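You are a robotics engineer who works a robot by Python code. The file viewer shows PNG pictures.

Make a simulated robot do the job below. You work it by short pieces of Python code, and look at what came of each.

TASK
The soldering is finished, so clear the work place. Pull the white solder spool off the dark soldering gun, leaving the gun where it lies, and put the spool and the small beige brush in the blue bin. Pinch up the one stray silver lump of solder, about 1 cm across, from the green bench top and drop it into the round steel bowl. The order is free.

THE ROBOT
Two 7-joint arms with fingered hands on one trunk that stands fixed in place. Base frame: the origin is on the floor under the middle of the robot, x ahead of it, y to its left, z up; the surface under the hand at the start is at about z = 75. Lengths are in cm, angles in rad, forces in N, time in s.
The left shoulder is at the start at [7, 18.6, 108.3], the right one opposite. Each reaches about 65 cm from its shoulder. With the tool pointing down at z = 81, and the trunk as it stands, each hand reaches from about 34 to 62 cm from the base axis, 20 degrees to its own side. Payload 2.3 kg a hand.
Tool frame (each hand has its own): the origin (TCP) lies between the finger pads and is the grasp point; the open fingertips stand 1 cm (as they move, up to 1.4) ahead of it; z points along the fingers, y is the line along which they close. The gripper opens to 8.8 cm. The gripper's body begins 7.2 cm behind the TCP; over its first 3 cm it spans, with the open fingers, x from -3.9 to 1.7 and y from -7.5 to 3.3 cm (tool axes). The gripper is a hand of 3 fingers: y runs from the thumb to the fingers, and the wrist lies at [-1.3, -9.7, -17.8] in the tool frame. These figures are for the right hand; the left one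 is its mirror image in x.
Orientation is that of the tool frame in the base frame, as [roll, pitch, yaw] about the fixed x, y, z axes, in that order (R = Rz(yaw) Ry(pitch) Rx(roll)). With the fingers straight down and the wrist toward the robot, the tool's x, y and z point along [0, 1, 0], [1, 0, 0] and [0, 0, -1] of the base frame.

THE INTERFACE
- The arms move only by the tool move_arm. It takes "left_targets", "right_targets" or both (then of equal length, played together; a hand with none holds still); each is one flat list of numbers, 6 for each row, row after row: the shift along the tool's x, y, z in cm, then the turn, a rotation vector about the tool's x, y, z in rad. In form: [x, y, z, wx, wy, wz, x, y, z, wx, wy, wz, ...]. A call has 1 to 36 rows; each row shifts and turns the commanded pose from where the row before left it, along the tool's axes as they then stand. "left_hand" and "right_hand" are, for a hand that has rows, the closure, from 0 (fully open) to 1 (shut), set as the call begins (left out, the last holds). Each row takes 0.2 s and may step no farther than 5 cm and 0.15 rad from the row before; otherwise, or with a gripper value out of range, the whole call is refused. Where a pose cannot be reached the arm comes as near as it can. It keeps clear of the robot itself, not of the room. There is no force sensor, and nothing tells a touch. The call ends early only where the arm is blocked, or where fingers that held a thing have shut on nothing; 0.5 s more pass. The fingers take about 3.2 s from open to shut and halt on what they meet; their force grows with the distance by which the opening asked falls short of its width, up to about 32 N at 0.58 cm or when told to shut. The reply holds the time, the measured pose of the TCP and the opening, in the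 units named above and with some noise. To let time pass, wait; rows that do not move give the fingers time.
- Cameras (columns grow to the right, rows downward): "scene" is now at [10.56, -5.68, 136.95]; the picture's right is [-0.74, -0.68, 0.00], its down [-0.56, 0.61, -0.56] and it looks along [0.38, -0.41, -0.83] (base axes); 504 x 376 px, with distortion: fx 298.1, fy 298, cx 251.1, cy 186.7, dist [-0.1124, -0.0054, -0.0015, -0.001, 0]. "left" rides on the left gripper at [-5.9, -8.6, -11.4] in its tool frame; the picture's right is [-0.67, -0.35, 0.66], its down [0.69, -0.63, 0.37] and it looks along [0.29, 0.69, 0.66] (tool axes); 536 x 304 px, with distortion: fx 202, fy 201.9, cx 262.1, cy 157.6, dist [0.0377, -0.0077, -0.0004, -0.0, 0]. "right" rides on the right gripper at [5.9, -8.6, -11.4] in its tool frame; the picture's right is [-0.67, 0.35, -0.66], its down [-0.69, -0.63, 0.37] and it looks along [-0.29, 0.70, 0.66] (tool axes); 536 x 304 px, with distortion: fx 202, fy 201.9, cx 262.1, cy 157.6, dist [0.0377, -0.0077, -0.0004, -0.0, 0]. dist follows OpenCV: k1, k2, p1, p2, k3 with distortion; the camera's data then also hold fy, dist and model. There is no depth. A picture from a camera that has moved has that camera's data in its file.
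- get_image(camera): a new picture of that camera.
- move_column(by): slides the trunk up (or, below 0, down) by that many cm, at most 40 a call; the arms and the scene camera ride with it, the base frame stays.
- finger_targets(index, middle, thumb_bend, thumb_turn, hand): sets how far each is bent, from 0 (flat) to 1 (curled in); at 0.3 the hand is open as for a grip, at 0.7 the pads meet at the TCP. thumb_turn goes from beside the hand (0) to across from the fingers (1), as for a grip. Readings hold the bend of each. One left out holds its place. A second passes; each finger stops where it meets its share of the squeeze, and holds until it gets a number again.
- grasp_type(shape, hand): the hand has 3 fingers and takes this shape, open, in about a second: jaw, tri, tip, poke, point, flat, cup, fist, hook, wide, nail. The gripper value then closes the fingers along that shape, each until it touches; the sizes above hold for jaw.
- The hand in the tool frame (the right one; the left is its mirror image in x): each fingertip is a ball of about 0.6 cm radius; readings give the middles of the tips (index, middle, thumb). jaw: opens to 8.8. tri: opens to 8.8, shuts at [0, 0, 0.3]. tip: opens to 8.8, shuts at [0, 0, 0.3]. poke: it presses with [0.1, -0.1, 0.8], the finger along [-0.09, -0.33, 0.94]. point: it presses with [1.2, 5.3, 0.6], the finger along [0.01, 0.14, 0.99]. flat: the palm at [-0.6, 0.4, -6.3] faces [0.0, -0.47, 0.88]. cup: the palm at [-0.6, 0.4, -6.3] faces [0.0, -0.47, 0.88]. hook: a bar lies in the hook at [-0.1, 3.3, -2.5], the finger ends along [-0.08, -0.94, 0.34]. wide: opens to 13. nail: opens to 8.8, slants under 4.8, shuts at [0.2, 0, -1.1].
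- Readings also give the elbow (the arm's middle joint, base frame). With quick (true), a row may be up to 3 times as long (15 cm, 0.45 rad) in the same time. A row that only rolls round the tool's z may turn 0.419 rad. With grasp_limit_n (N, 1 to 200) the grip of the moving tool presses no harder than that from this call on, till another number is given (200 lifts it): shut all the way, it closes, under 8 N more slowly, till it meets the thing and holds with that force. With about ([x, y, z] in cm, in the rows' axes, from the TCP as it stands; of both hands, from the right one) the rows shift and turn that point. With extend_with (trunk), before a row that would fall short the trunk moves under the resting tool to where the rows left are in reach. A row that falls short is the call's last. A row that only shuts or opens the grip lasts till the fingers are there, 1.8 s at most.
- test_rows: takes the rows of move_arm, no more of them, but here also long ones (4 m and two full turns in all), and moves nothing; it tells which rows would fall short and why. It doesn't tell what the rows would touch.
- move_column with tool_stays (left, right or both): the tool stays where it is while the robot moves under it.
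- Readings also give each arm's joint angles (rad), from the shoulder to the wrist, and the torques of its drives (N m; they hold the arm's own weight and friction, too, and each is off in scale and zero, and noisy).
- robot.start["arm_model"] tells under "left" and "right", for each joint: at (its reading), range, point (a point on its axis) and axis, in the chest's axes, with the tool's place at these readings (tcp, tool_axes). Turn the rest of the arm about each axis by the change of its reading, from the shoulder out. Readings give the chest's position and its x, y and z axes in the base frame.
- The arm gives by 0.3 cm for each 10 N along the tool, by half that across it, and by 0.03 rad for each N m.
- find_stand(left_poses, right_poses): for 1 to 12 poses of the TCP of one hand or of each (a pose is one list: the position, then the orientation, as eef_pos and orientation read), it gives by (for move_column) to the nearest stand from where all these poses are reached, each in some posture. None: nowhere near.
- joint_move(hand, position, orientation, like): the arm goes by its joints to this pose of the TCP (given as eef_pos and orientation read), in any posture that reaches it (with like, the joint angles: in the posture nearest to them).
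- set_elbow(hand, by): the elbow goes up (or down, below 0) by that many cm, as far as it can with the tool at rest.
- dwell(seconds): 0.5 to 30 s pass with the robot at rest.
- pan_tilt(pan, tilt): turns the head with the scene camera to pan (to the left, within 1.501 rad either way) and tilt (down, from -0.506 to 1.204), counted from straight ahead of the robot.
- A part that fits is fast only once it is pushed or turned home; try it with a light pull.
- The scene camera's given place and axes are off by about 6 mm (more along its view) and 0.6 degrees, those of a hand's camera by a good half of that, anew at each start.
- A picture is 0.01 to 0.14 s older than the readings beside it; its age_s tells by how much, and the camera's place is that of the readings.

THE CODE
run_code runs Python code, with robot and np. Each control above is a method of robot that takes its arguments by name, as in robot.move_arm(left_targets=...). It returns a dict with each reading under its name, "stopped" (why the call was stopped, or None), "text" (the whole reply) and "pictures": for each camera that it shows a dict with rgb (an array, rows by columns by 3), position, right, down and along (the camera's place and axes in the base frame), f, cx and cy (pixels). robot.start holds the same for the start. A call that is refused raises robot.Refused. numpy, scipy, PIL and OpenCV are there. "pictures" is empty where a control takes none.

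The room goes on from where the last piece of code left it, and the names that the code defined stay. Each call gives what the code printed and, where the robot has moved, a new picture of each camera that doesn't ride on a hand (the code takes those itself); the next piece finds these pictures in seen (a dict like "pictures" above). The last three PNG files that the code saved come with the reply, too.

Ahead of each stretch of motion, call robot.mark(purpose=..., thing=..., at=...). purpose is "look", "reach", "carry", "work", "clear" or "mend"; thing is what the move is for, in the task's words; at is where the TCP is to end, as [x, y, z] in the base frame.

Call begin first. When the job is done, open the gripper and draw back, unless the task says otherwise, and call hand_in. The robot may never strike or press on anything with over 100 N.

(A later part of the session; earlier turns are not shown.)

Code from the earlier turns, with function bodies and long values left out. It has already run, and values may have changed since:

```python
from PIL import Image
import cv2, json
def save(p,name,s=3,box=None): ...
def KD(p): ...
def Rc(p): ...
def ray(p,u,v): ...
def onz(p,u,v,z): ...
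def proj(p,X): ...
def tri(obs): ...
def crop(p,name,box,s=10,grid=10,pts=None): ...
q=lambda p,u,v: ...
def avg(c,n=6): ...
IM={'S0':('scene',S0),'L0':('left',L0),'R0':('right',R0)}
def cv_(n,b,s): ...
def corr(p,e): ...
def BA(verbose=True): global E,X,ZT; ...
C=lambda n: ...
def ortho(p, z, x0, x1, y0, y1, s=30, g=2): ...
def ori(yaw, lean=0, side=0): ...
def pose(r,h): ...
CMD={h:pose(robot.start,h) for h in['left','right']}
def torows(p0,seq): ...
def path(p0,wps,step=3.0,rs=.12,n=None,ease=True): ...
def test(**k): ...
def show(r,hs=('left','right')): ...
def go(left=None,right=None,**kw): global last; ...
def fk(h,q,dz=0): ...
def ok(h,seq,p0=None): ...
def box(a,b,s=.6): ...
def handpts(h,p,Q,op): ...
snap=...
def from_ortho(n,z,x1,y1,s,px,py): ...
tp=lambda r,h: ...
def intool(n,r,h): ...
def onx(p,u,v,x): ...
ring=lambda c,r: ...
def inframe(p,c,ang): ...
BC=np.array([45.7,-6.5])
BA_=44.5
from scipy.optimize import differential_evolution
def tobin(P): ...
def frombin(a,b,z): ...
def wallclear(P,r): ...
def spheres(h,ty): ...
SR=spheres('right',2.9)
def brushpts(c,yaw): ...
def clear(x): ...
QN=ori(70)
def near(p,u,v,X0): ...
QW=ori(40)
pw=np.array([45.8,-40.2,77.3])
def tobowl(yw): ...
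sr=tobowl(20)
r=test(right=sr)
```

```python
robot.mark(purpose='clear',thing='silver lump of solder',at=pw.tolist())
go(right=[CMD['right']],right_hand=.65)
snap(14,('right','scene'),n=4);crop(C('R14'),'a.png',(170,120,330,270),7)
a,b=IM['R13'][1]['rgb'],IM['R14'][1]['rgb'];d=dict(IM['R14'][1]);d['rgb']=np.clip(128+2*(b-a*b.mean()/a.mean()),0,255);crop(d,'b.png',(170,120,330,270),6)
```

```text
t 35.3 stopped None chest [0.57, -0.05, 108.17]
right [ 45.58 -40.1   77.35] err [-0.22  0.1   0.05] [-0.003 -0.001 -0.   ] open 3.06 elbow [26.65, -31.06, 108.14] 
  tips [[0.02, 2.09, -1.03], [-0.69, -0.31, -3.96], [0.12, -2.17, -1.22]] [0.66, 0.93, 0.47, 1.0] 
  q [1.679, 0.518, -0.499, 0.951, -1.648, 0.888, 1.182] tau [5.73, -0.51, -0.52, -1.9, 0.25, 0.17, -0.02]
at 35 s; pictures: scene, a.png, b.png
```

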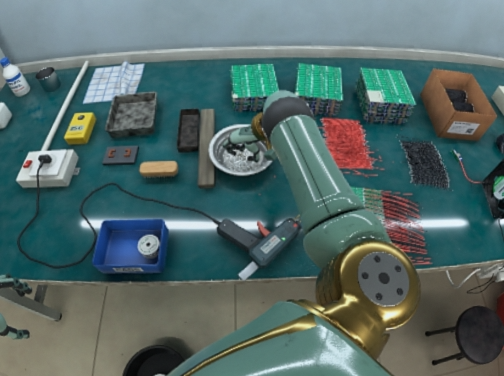

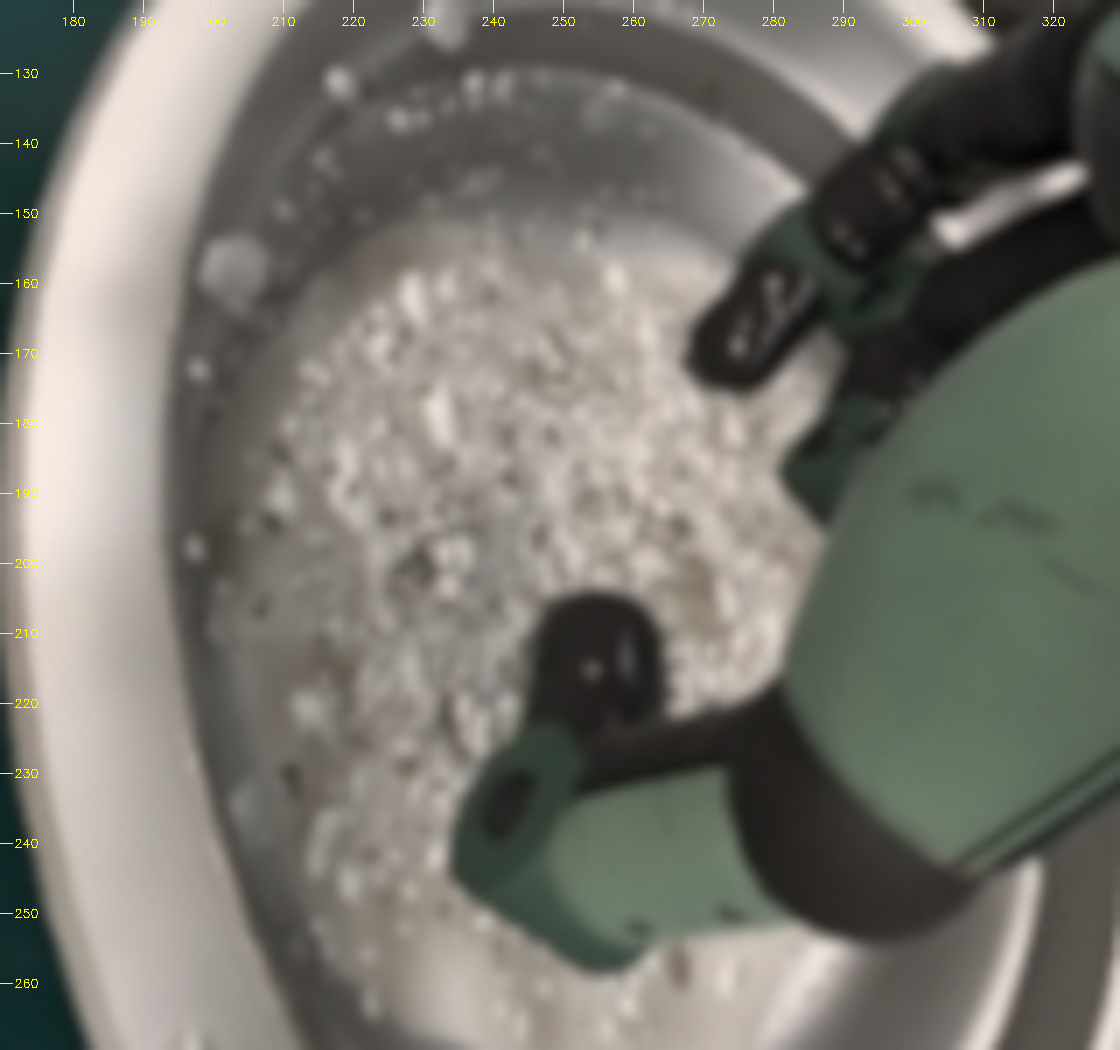

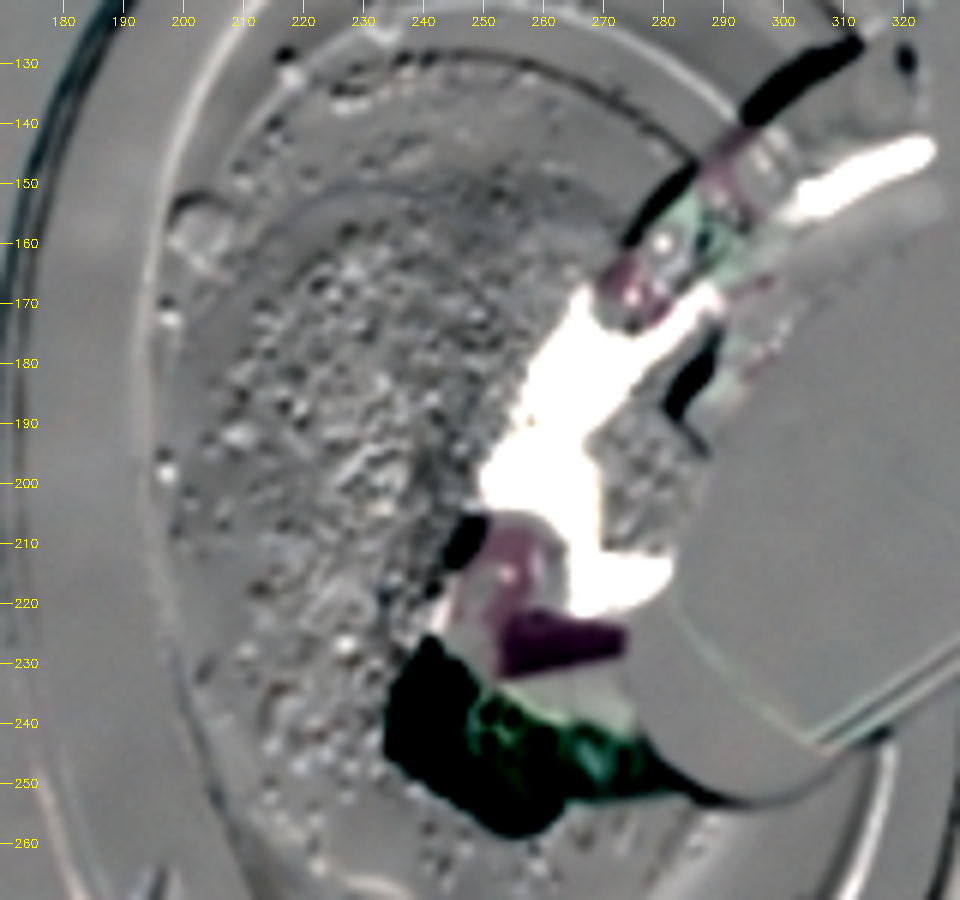

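```python
ga,gb=a.mean(2).astype(np.float32),b.mean(2).astype(np.float32)
m=np.zeros(ga.shape,np.uint8);m[150:262,200:230]=1;m[150:185,200:255]=1
_,W=cv2.findTransformECC(gb,ga,np.eye(2,3,dtype=np.float32),cv2.MOTION_AFFINE,(3,200,1e-7),m,1)
gw=cv2.warpAffine(ga,W,ga.shape[::-1],flags=cv2.INTER_CUBIC+cv2.WARP_INVERSE_MAP);gw*=gb[m>0].mean()/gw[m>0].mean()
sub=lambda x:cv2.resize(np.clip(x[170:235,210:275],0,255).astype(np.uint8),None,fx=8,fy=8,interpolation=cv2.INTER_CUBIC)
Image.fromarray(np.hstack([sub(gw),sub(gb),sub(128+2.5*(gb-gw))])).save('a.png')
sp=onz(C('S14'),148.7,243.7,77.9);print('spool',sp,tobin(sp))
Image.fromarray(np.hstack([ortho(inframe(C('S14'),BC,BA_),z,-8,9,-7,7,36,1) for z in(80.2,77.9)])).save('b.png')
bc=np.array([58.72,-23.3,77.9])
for lean in(3,6,9):
  for ry in(-10,0,7):
    Q=ori(-45.5,lean);Q2=ori(ry,lean);pt=frombin(2.8,-.3,78.2)
    s=[(pw+[0,0,6],ori(18)),(bc+[0,0,5],Q),(bc,Q),(bc+[-1,0,7],Q),(pt+[0,0,7],Q2),(pt,Q2)]
    print(lean,ry,ok('right',s)[:260])
```

```text
spool [43.73014897 -9.04855563 77.9       ] [[-3.19130338 -0.43707162 77.9       ]]
3 -10 right hand would fall short: row 3 (row 3: the arm is stretched; short by 2.5 cm and 0.0 rad; another posture of the arm reaches the last pose; with extend_with the robot looks for a place from which the rows are in reach)
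3 0 right hand would fall short: row 3 (row 3: the arm is stretched; short by 2.5 cm and 0.0 rad; another posture of the arm reaches the last pose; with extend_with the robot looks for a place from which the rows are in reach)
3 7 right hand would fall short: row 3 (row 3: the arm is stretched; short by 2.5 cm and 0.0 rad; another posture of the arm reaches the last pose; with extend_with the robot looks for a place from which the rows are in reach)
6 -10 right hand would fall short: row 3 (row 3: the arm is stretched; short by 1.0 cm and 0.0 rad; another posture of the arm reaches the last pose; with extend_with the robot looks for a place from which the rows are in reach)
6 0 right hand would fall short: row 3 (row 3: the arm is stretched; short by 1.0 cm and 0.0 rad; another posture of the arm reaches the last pose; with extend_with the robot looks for a place from which the rows are in reach)
6 7 right hand would fall short: row 3 (row 3: the arm is stretched; short by 1.0 cm and 0.0 rad; another posture of the arm reaches the last pose; with extend_with the robot looks for a place from which the rows are in reach)
9 -10 every row is in reach
9 0 every row is in reach
9 7 every row is in reach
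at 35 s; pictures: scene, a.png, b.png
```

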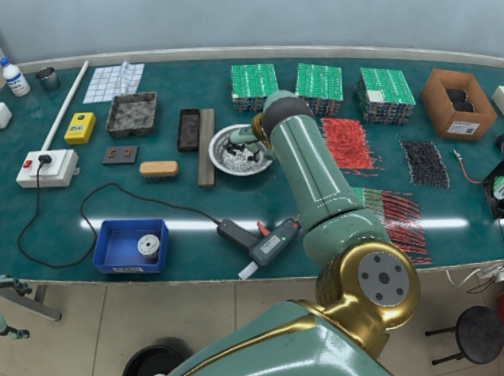

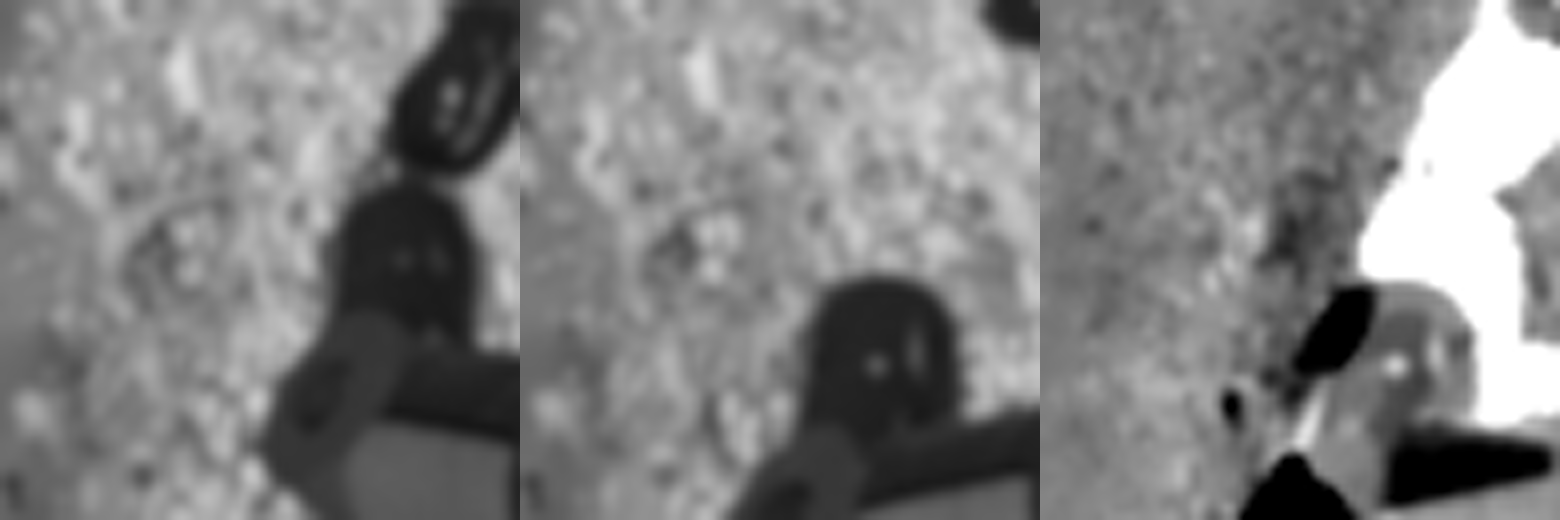

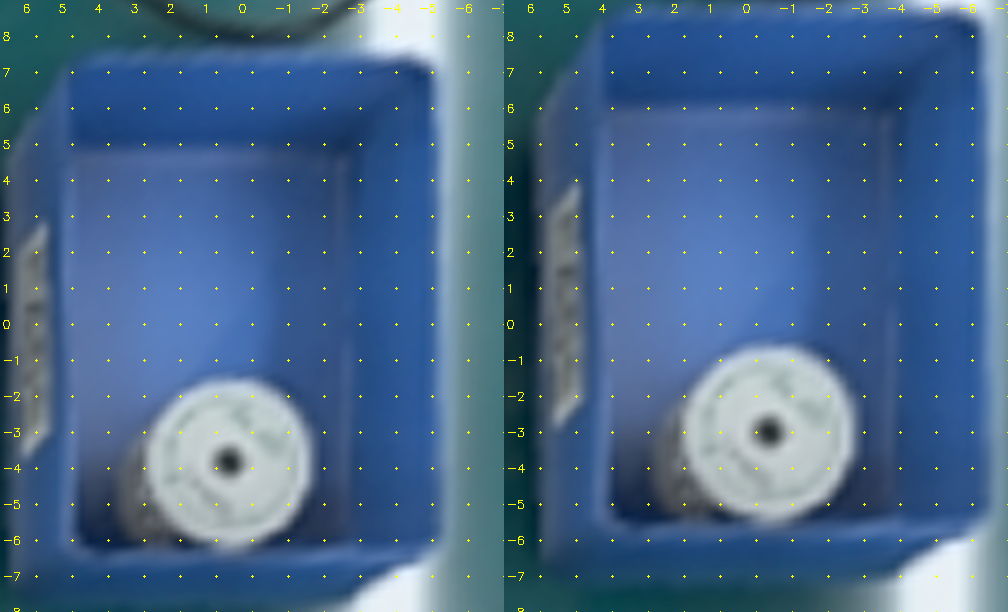

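```python
for lean,side in((3,10),(4,10),(5,10),(4,14),(5,7)):
    Q=ori(-45.5,lean,side);Q2=ori(3,lean,side);pt=frombin(2.8,-.3,78.2)
    s=[(pw+[0,0,6],ori(18)),(bc+[0,0,5],Q),(bc-[-.3,0,.3],Q),(bc+[-1,0,7],Q),(pt+[0,0,7],Q2),(pt,Q2)]
    print(lean,side,ok('right',s)[:200])
def wallclear(P,r):
    B=tobin(P);d=np.minimum.reduce([B[:,0]+6.4,7.25-B[:,0],B[:,1]+5.1,4.8-B[:,1]]);dz=np.maximum(B[:,2]-80.3,0)
    return (np.where(dz>0,np.hypot(d,dz),d)-r).min()
stop_=frombin(-3.1,-.42,77.9)
def clear2(x):
    ba,bb,ry=x;c=frombin(ba,bb,78.3);Q=ori(ry)
    bp=Q.apply([[sx*3.45,sy*.5,0] for sx in(-1,1) for sy in(-1,1)])+c;c3=wallclear(bp,1.25)
    l=Q.inv().apply(stop_-c);c4=np.hypot(max(abs(l[0])-3.45,0),max(abs(l[1])-.5,0))-1.25-2.37
    fp=ori(ry,4,11).apply(SR[:,:3])+c;return np.array([c3,c4,wallclear(fp,SR[:,3])+.15])
o=differential_evolution(lambda x:-clear2(x).min(),[(1,4),(-2,2),(-25,45)],seed=0);print(o.x,clear2(o.x));BP=o.x
```

```text
3 10 every row is in reach
4 10 every row is in reach
5 10 every row is in reach
4 14 every row is in reach
5 7 every row is in reach
[ 2.94460352 -0.15053356  8.39190504] [0.61753331 0.61753331 0.91472994]
at 35 s; pictures: scene
```

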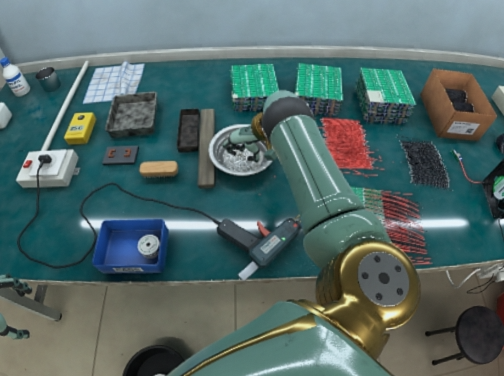

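```python
pu=np.array([46.3,-39.5,83.5])
robot.mark(purpose='clear',thing='silver lump of solder in the round steel bowl',at=pu.tolist())
go(right=path(CMD['right'],[(pu,ori(12,1,2))],n=5),right_hand=0.,grasp_limit_n=15)
robot.mark(purpose='reach',thing='small beige brush',at=bc.tolist())
last=robot.grasp_type(shape='jaw',hand='right');show(last,['right'])
snap(15,('right','scene'),n=5)
Image.fromarray(np.hstack([ortho(C(n),76.0,40,53,-47,-35,44,1) for n in['R13','R14','R15']])).save('a.png');save(IM['R15'][1],'b.png')
```

```text
t 36.8 stopped None chest [0.5, -0.11, 108.33]
right [ 46.04 -39.37  83.49] err [-0.26  0.13 -0.01] [-0.002  0.     0.   ] open 8.18 elbow [26.39, -29.55, 114.13] 
  tips [[-0.06, 4.9, 0.19], [-0.71, -0.36, -3.85], [0.01, -5.21, 0.1]] [0.31, 0.93, 0.34, 0.98] 
  q [1.976, 0.452, -0.579, 1.22, -1.688, 0.824, 1.272] tau [5.17, -1.2, -0.35, -2.35, 0.22, 0.23, 0.01]
t 37.8 stopped None chest [0.5, -0.12, 108.33]
right [ 46.04 -39.38  83.46] err [-0.26  0.12 -0.04] [-0.002  0.     0.   ] open 7.83 elbow [26.39, -29.55, 114.13] 
  tips [[0.44, 4.86, 0.13], [-0.86, 4.48, 0.21], [0.01, -5.21, 0.1]] [0.31, 0.34, 0.34, 0.97] 
  q [1.976, 0.454, -0.579, 1.218, -1.688, 0.826, 1.272] tau [5.72, -1.32, -0.56, -2.11, 0.29, 0.18, -0.02]
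at 40 s; pictures: scene, a.png, b.png
```

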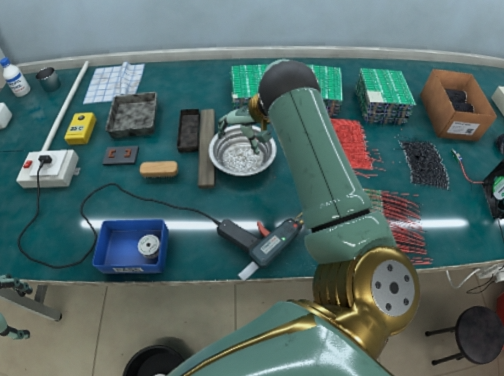

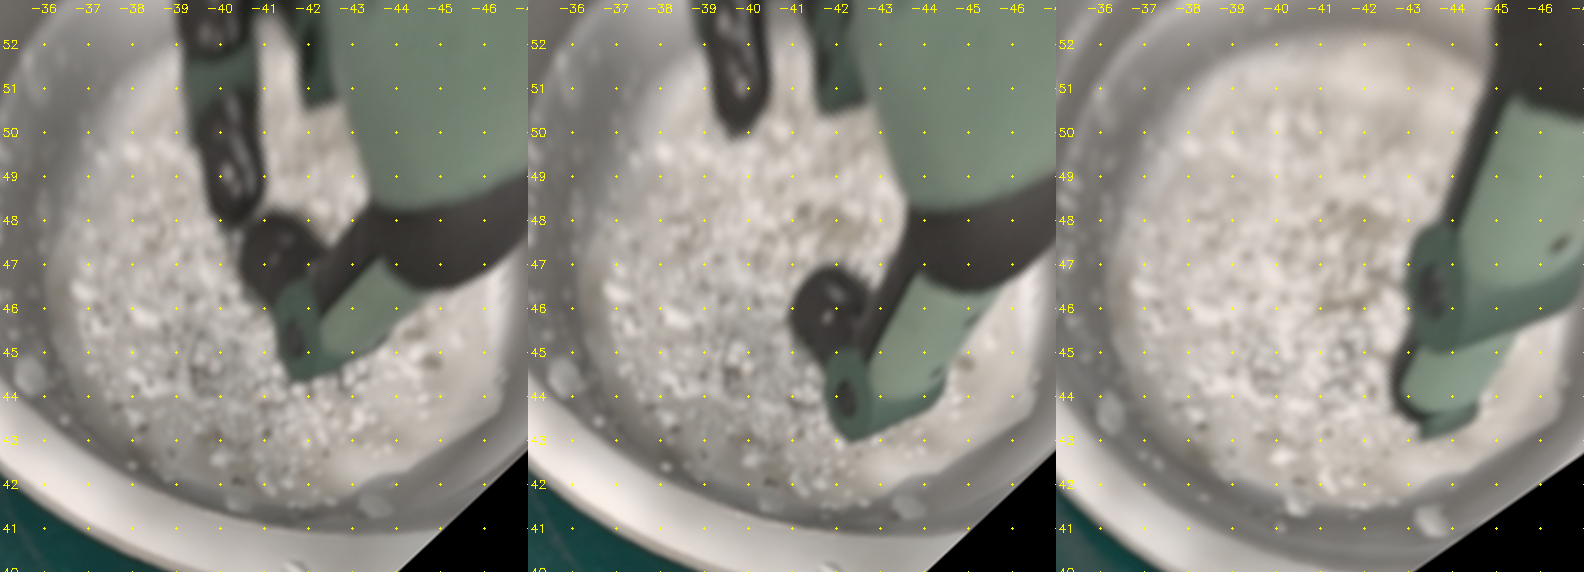

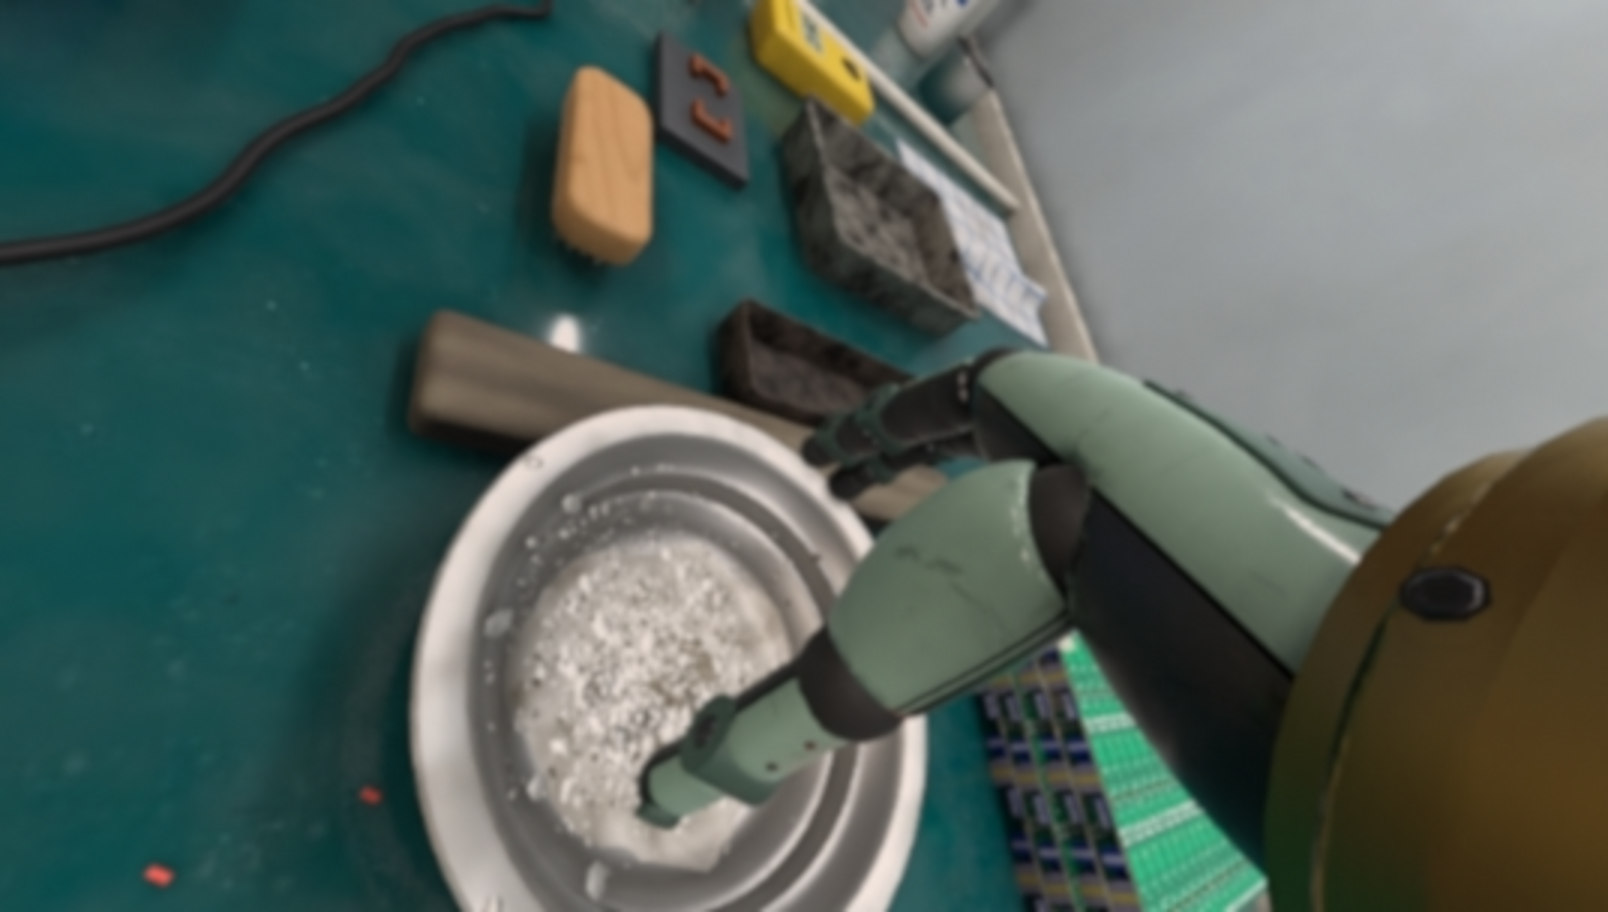

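```python
QB=ori(-45.5,4,10);gpt=np.array([-.15,0,.3]);pg=np.array([58.72,-23.3,77.65])-QB.apply(gpt)+[.1,-.1,0]
sr=path(CMD['right'],[([54.5,-28,84.5],ori(-28,3,7)),(pg+[0,0,3.2],QB)],n=12)
r=test(right=sr+path(sr[-1],[(pg,QB)],n=3))
if 'short' not in r['text']:
    go(right=sr,right_hand=.3)
    snap(16,('right','left'),n=3);save(IM['R16'][1],'b.png')
    Image.fromarray(np.hstack([ortho(inframe(C(n),[58.72,-23.3],44.5),78.6,-6,6,-4,4,45,1) for n in['R15','R16','L16']])).save('a.png')
```

```text
every row is in reach
right fingertips at the last pose, as now bent (base frame): [[62.4, -26.4, 78.3], [61.5, -27.5, 77.9], [55.1, -19.6, 77.6]]
t 45.3 stopped None chest [0.7, 0.11, 108.22]
right [ 58.65 -23.28  81.18] err [-0.22  0.04  0.01] [ 0.001 -0.001 -0.001] open 6.13 elbow [29.88, -18.2, 109.88] 
  tips [[0.45, 3.7, 0.42], [-0.91, 3.67, 0.27], [0.01, -3.65, 0.21]] [0.42, 0.42, 0.43, 0.99] 
  q [1.747, -0.016, -0.033, 0.88, -1.018, -0.429, 1.735] tau [7.74, 0.2, -0.27, -2.38, -0.18, 0.12, 0.0]
at 45 s; pictures: scene, b.png, a.png
```

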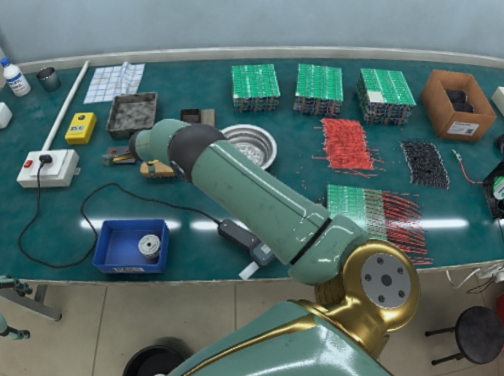

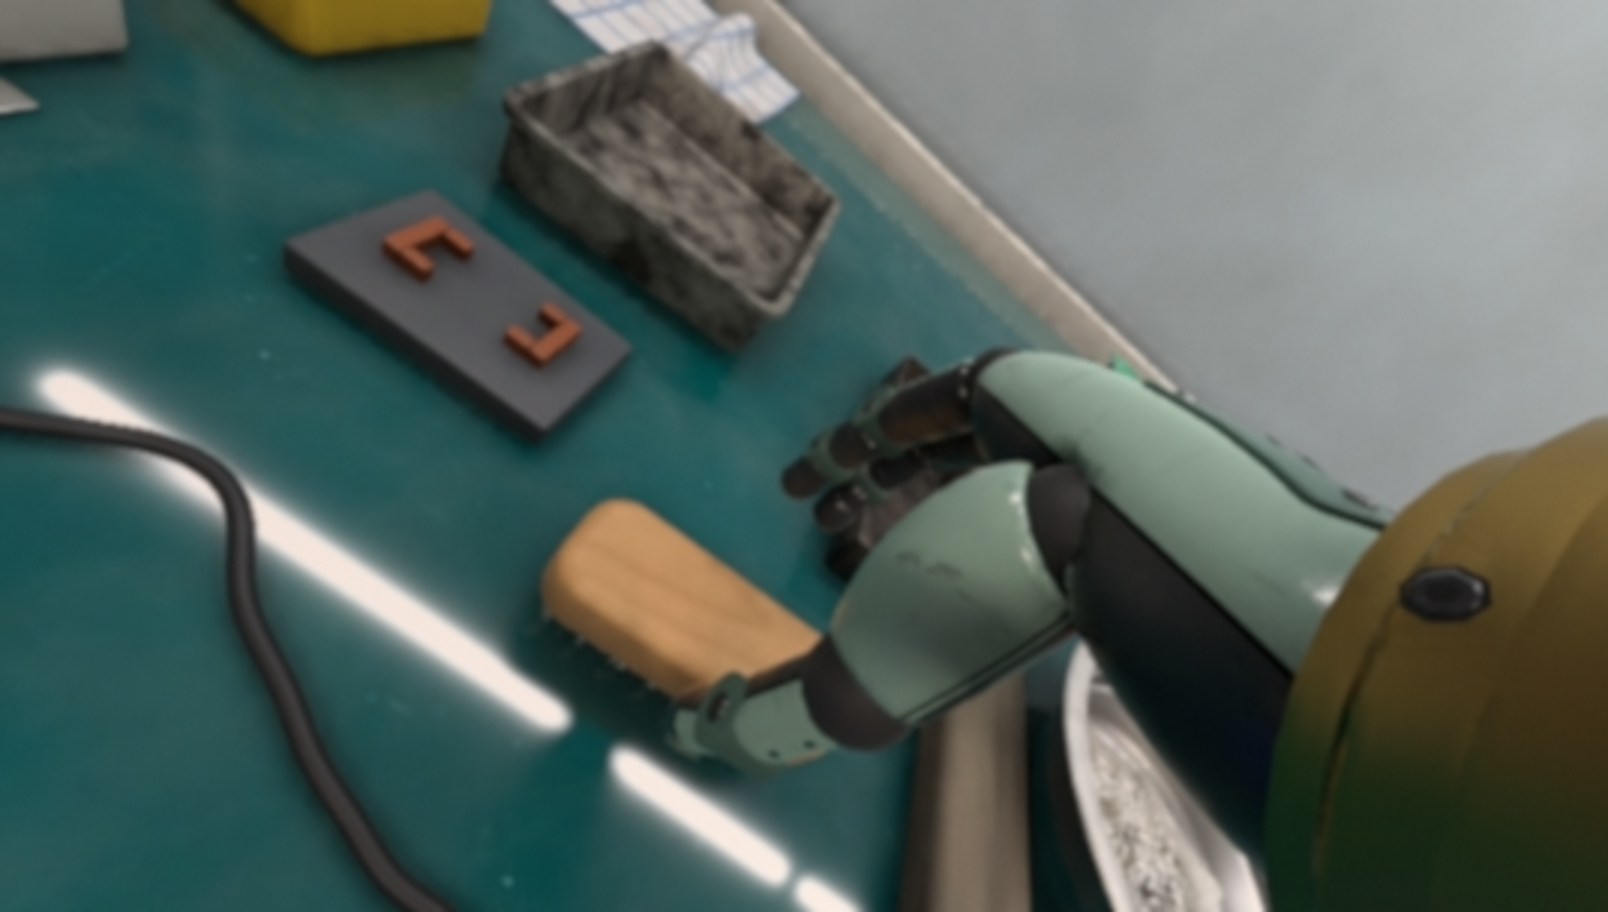

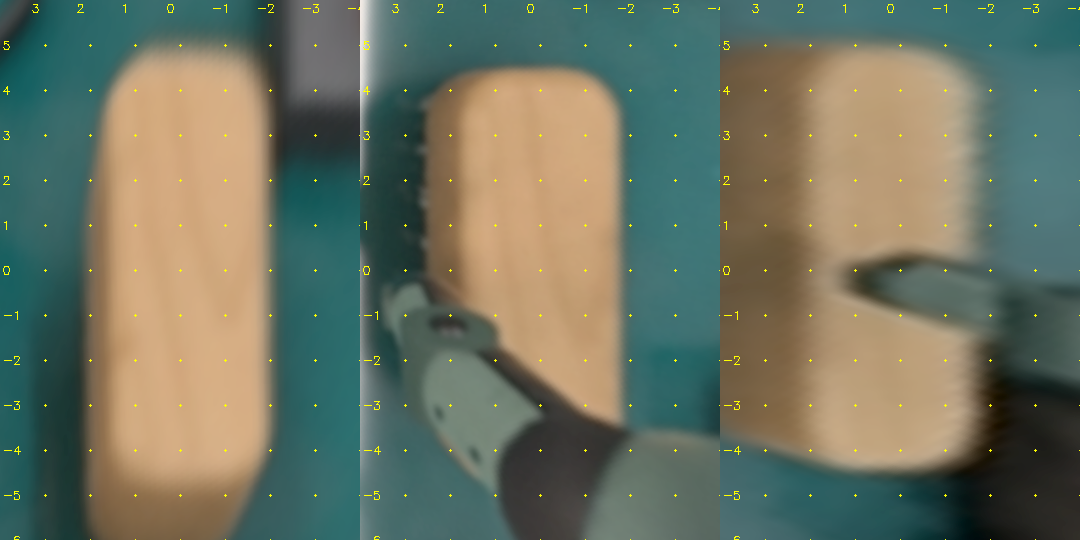

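```python
pg=pg+[.05,-.05,.05]
go(right=path(CMD['right'],[(pg,QB)],n=4))
go(right=[CMD['right']],right_hand=1.,grasp_limit_n=15)
snap(17,('right','left'),n=2);crop(C('R17'),'a.png',(170,100,370,280),5,20)
GB=pose(last,'right');print(tp(last,'right'))
```

```text
t 46.3 stopped None chest [0.7, 0.11, 108.22]
right [ 58.62 -23.36  78.15] err [-0.3   0.01  0.13] [ 0.001 -0.003 -0.002] open 6.13 elbow [29.86, -18.59, 106.99] 
  tips [[0.45, 3.7, 0.42], [-0.91, 3.67, 0.27], [0.01, -3.65, 0.21]] [0.42, 0.42, 0.43, 0.99] 
  q [1.606, -0.012, -0.035, 0.733, -1.005, -0.435, 1.721] tau [7.35, 0.31, -0.3, -2.39, -0.17, 0.16, 0.03]
t 48.7 stopped None chest [0.7, 0.1, 108.22]
right [ 58.72 -23.38  78.04] err [-0.2  -0.01  0.02] [ 0.001 -0.003 -0.002] open 2.99 elbow [29.79, -18.44, 106.65] 
  tips [[0.51, 2.02, 0.33], [-1.04, 1.97, 0.27], [-0.05, -2.33, 0.16]] [0.58, 0.57, 0.55, 1.0] 
  q [1.602, -0.01, -0.033, 0.728, -1.005, -0.436, 1.719] tau [7.7, 0.02, -0.1, -2.47, -0.14, 0.14, 0.01]
[[ 60.53139873 -24.45610022  77.93879259]
 [ 59.39867102 -25.49638911  77.73064134]
 [ 57.09982676 -21.72845542  77.71682951]]
at 49 s; pictures: scene, a.png
```

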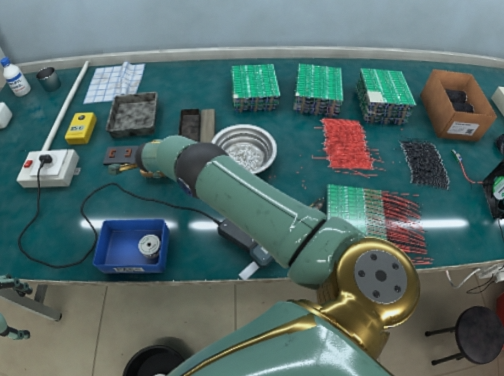

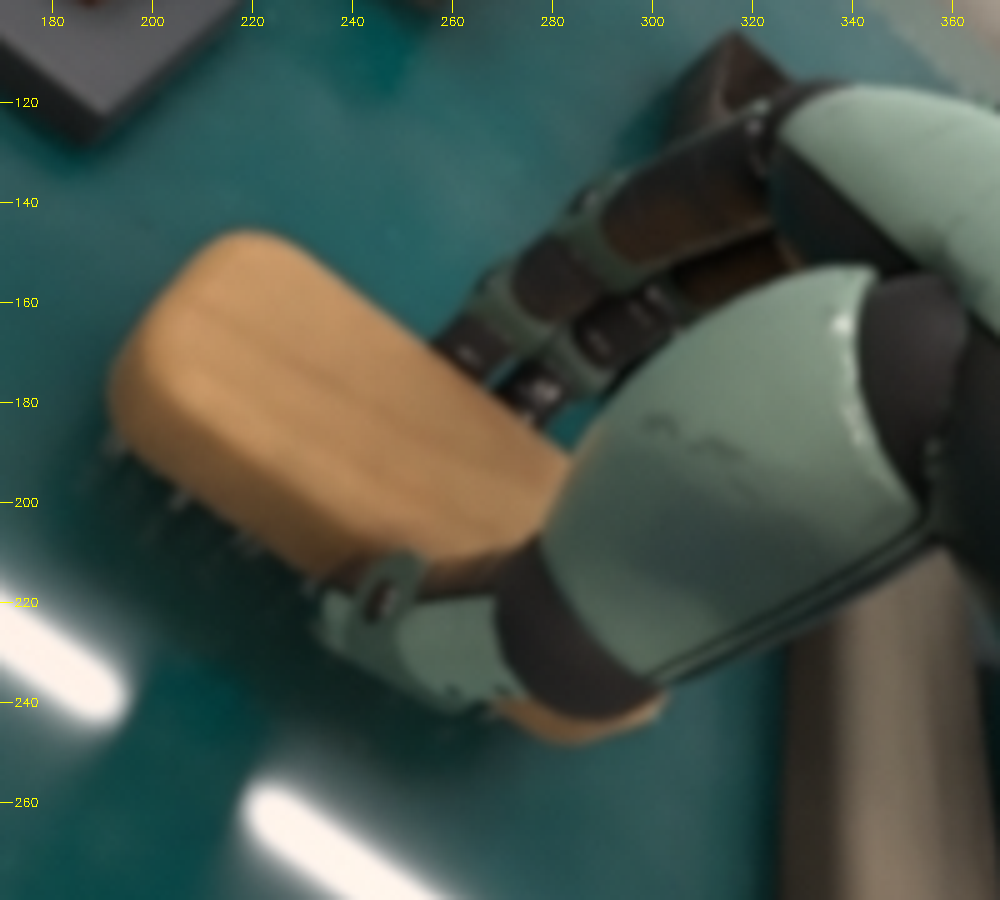

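```python
BT=GB[1].inv().apply(np.array([58.58,-23.33,78.6])-GB[0])
QB2=ori(8,4,10);tb=frombin(2.9,-.17,78.6+.33);pp=tb-QB2.apply(BT)+[.2,0,0];print(pp)
sr=path(CMD['right'],[(pg+[-.4,.5,4],QB),([53,-14.5,85.3],ori(-20,4,10)),(pp+[0,0,6.3],QB2)],n=14)
r=test(right=sr+path(sr[-1],[(pp,QB2)],n=4))
if 'short' not in r['text']:
    robot.mark(purpose='carry',thing='small beige brush to the blue bin',at=pp.round(1).tolist())
    go(right=sr)
    snap(18,n=3)
    def outline(c,yaw):
        o=[]
        for k,(sx,sy) in enumerate([(1,1),(-1,1),(-1,-1),(1,-1)]):
            for t in np.linspace(0,np.pi/2,5)+k*np.pi/2: o.append([sx*3.4+1.25*np.cos(t),sy*.5+1.25*np.sin(t),0])
        return ori(yaw).apply(o)+c
    p,Q=pose(last,'right');cb=p+Q.apply(BT);print(cb,tobin(cb))
    rim=np.array([frombin(a_,b_,80.2) for a_ in np.linspace(-6.4,7.25,12) for b_ in(-5.1,4.8)]+[frombin(a_,b_,80.2) for a_ in(-6.4,7.25) for b_ in np.linspace(-5.1,4.8,10)])
    pts=np.vstack([outline(cb-[0,0,.1],8),rim])
    crop(C('R18'),'a.png',(120,100,340,290),5,20,pts);crop(C('L18'),'b.png',(300,60,520,240),5,20,pts);crop(C('S18'),'c.png',(70,190,190,290),8,20,pts)
```

```text
[48.21156763 -4.50395479 78.37039316]
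every row is in reach
right fingertips at the last pose, as now bent (base frame): [[49.9, -3.6, 78.3], [50.1, -5.1, 78.0], [45.7, -4.7, 78.0]]
t 53.2 stopped None chest [0.58, 0.09, 108.32]
right [48.07 -4.38 84.69] err [-0.14  0.12  0.02] [ 0.001 -0.006  0.006] open 2.94 elbow [28.45, -21.66, 116.82] 
  tips [[0.34, 1.85, 0.35], [-0.88, 2.06, 0.37], [-0.03, -2.41, 0.26]] [0.58, 0.58, 0.55, 1.0] 
  q [2.035, 0.192, 0.581, 1.728, -2.402, -0.469, 2.161] tau [5.75, 0.01, 2.12, -1.83, -0.13, -0.04, -0.01]
[47.94630603 -4.46067663 85.25025983] [[ 3.03155943 -0.1199084  85.25025983]]
at 53 s; pictures: scene, a.png, b.png, c.png
```

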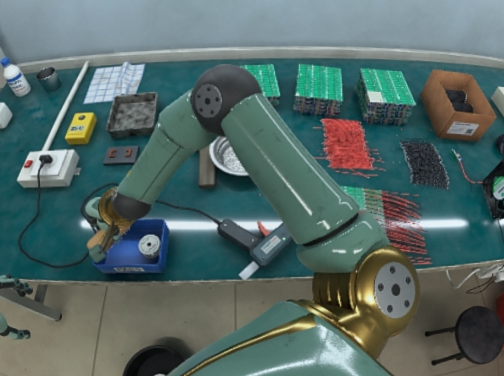

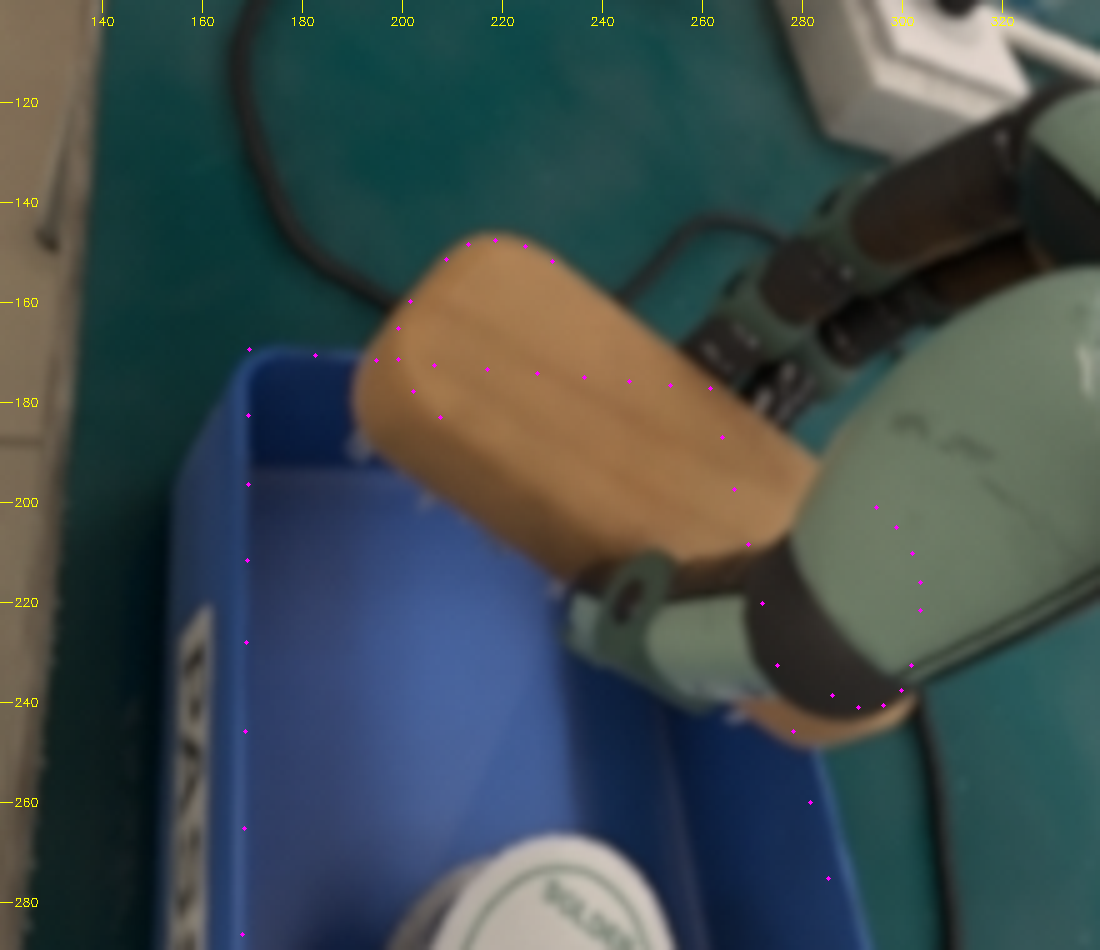

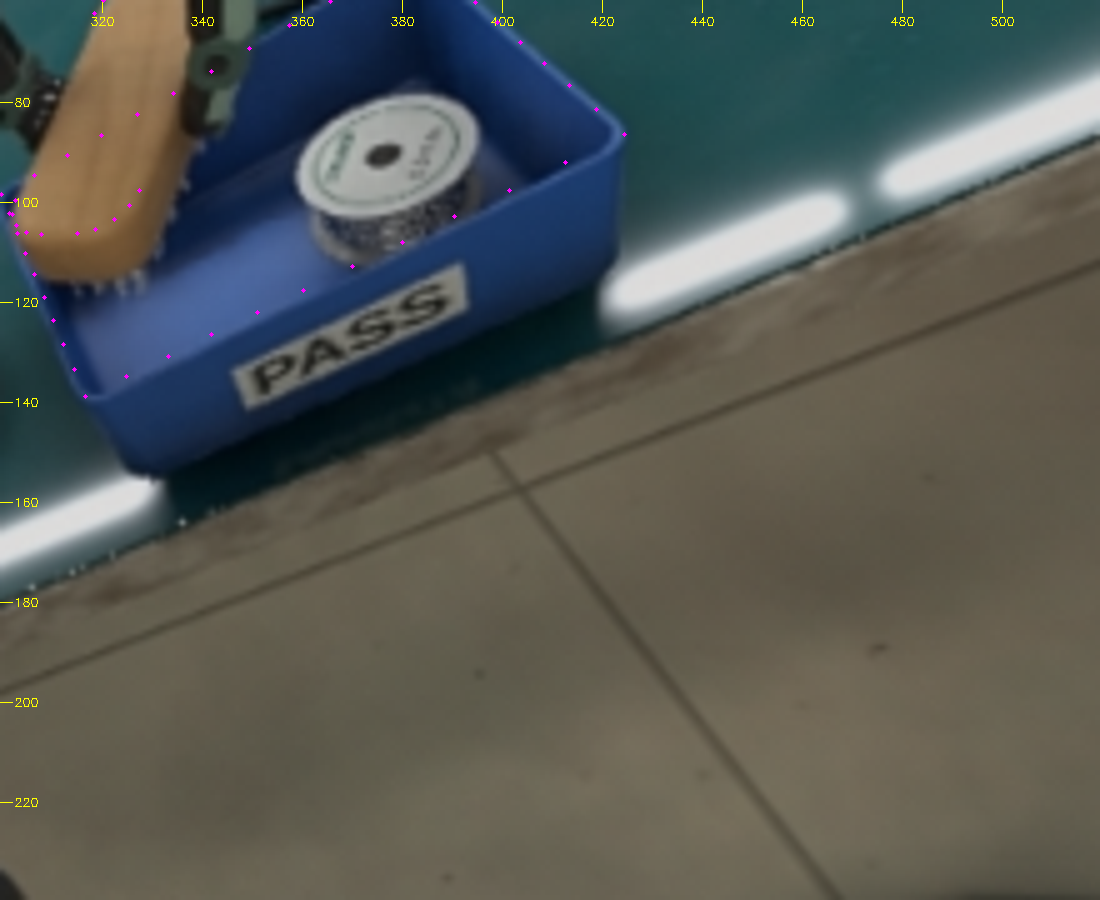

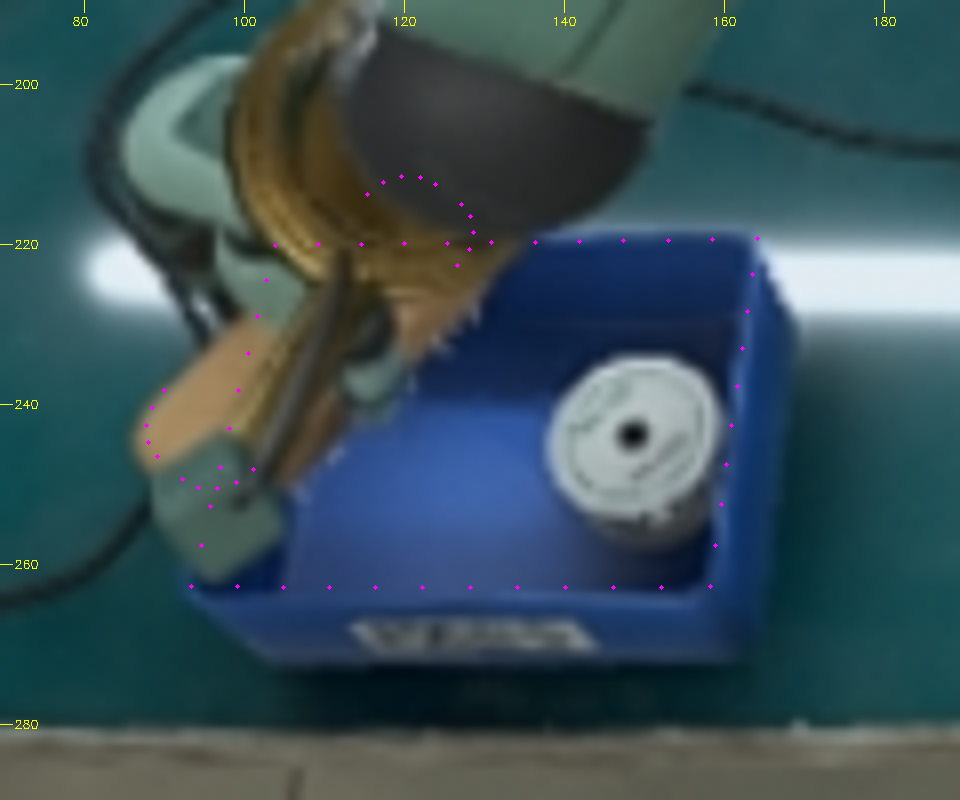

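```python
pp2=pp+[-.14,-.17,.03]
go(right=path(CMD['right'],[(pp2+[0,0,5],QB2),(pp2,QB2)],n=7))
snap(19,('right',),n=2);crop(C('R19'),'a.png',(120,100,340,290),5,20)
if not last['stopped'] and abs(last['right_eef_pos'][2]-pp2[2])<.35:
    robot.mark(purpose='clear',thing='small beige brush',at=pp2.round(1).tolist())
    go(right=[CMD['right']],right_hand=.48)
    snap(20,('right',),n=2);crop(C('R20'),'b.png',(120,100,340,290),5,20)
```

```text
t 54.9 stopped None chest [0.56, 0.08, 108.33]
right [47.81 -4.66 78.41] err [-0.26  0.01  0.01] [-0.003 -0.004  0.008] open 2.94 elbow [29.59, -22.23, 110.87] 
  tips [[0.34, 1.85, 0.35], [-0.88, 2.06, 0.37], [-0.03, -2.41, 0.26]] [0.58, 0.58, 0.55, 1.0] 
  q [1.768, 0.229, 0.648, 1.609, -2.62, -0.548, 2.208] tau [5.73, 0.11, 2.05, -1.2, -0.17, -0.02, -0.02]
t 56.2 stopped None chest [0.58, 0.09, 108.32]
right [47.81 -4.66 78.38] err [-0.26  0.01 -0.02] [-0.001 -0.004  0.006] open 4.5 elbow [29.59, -22.23, 110.87] 
  tips [[0.43, 2.81, 0.25], [-0.84, 2.81, 0.31], [0.04, -2.97, 0.27]] [0.5, 0.5, 0.49, 1.0] 
  q [1.766, 0.229, 0.648, 1.609, -2.621, -0.548, 2.208] tau [6.19, 0.01, 2.24, -1.2, -0.18, -0.09, -0.02]
at 56 s; pictures: scene, a.png, b.png
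```

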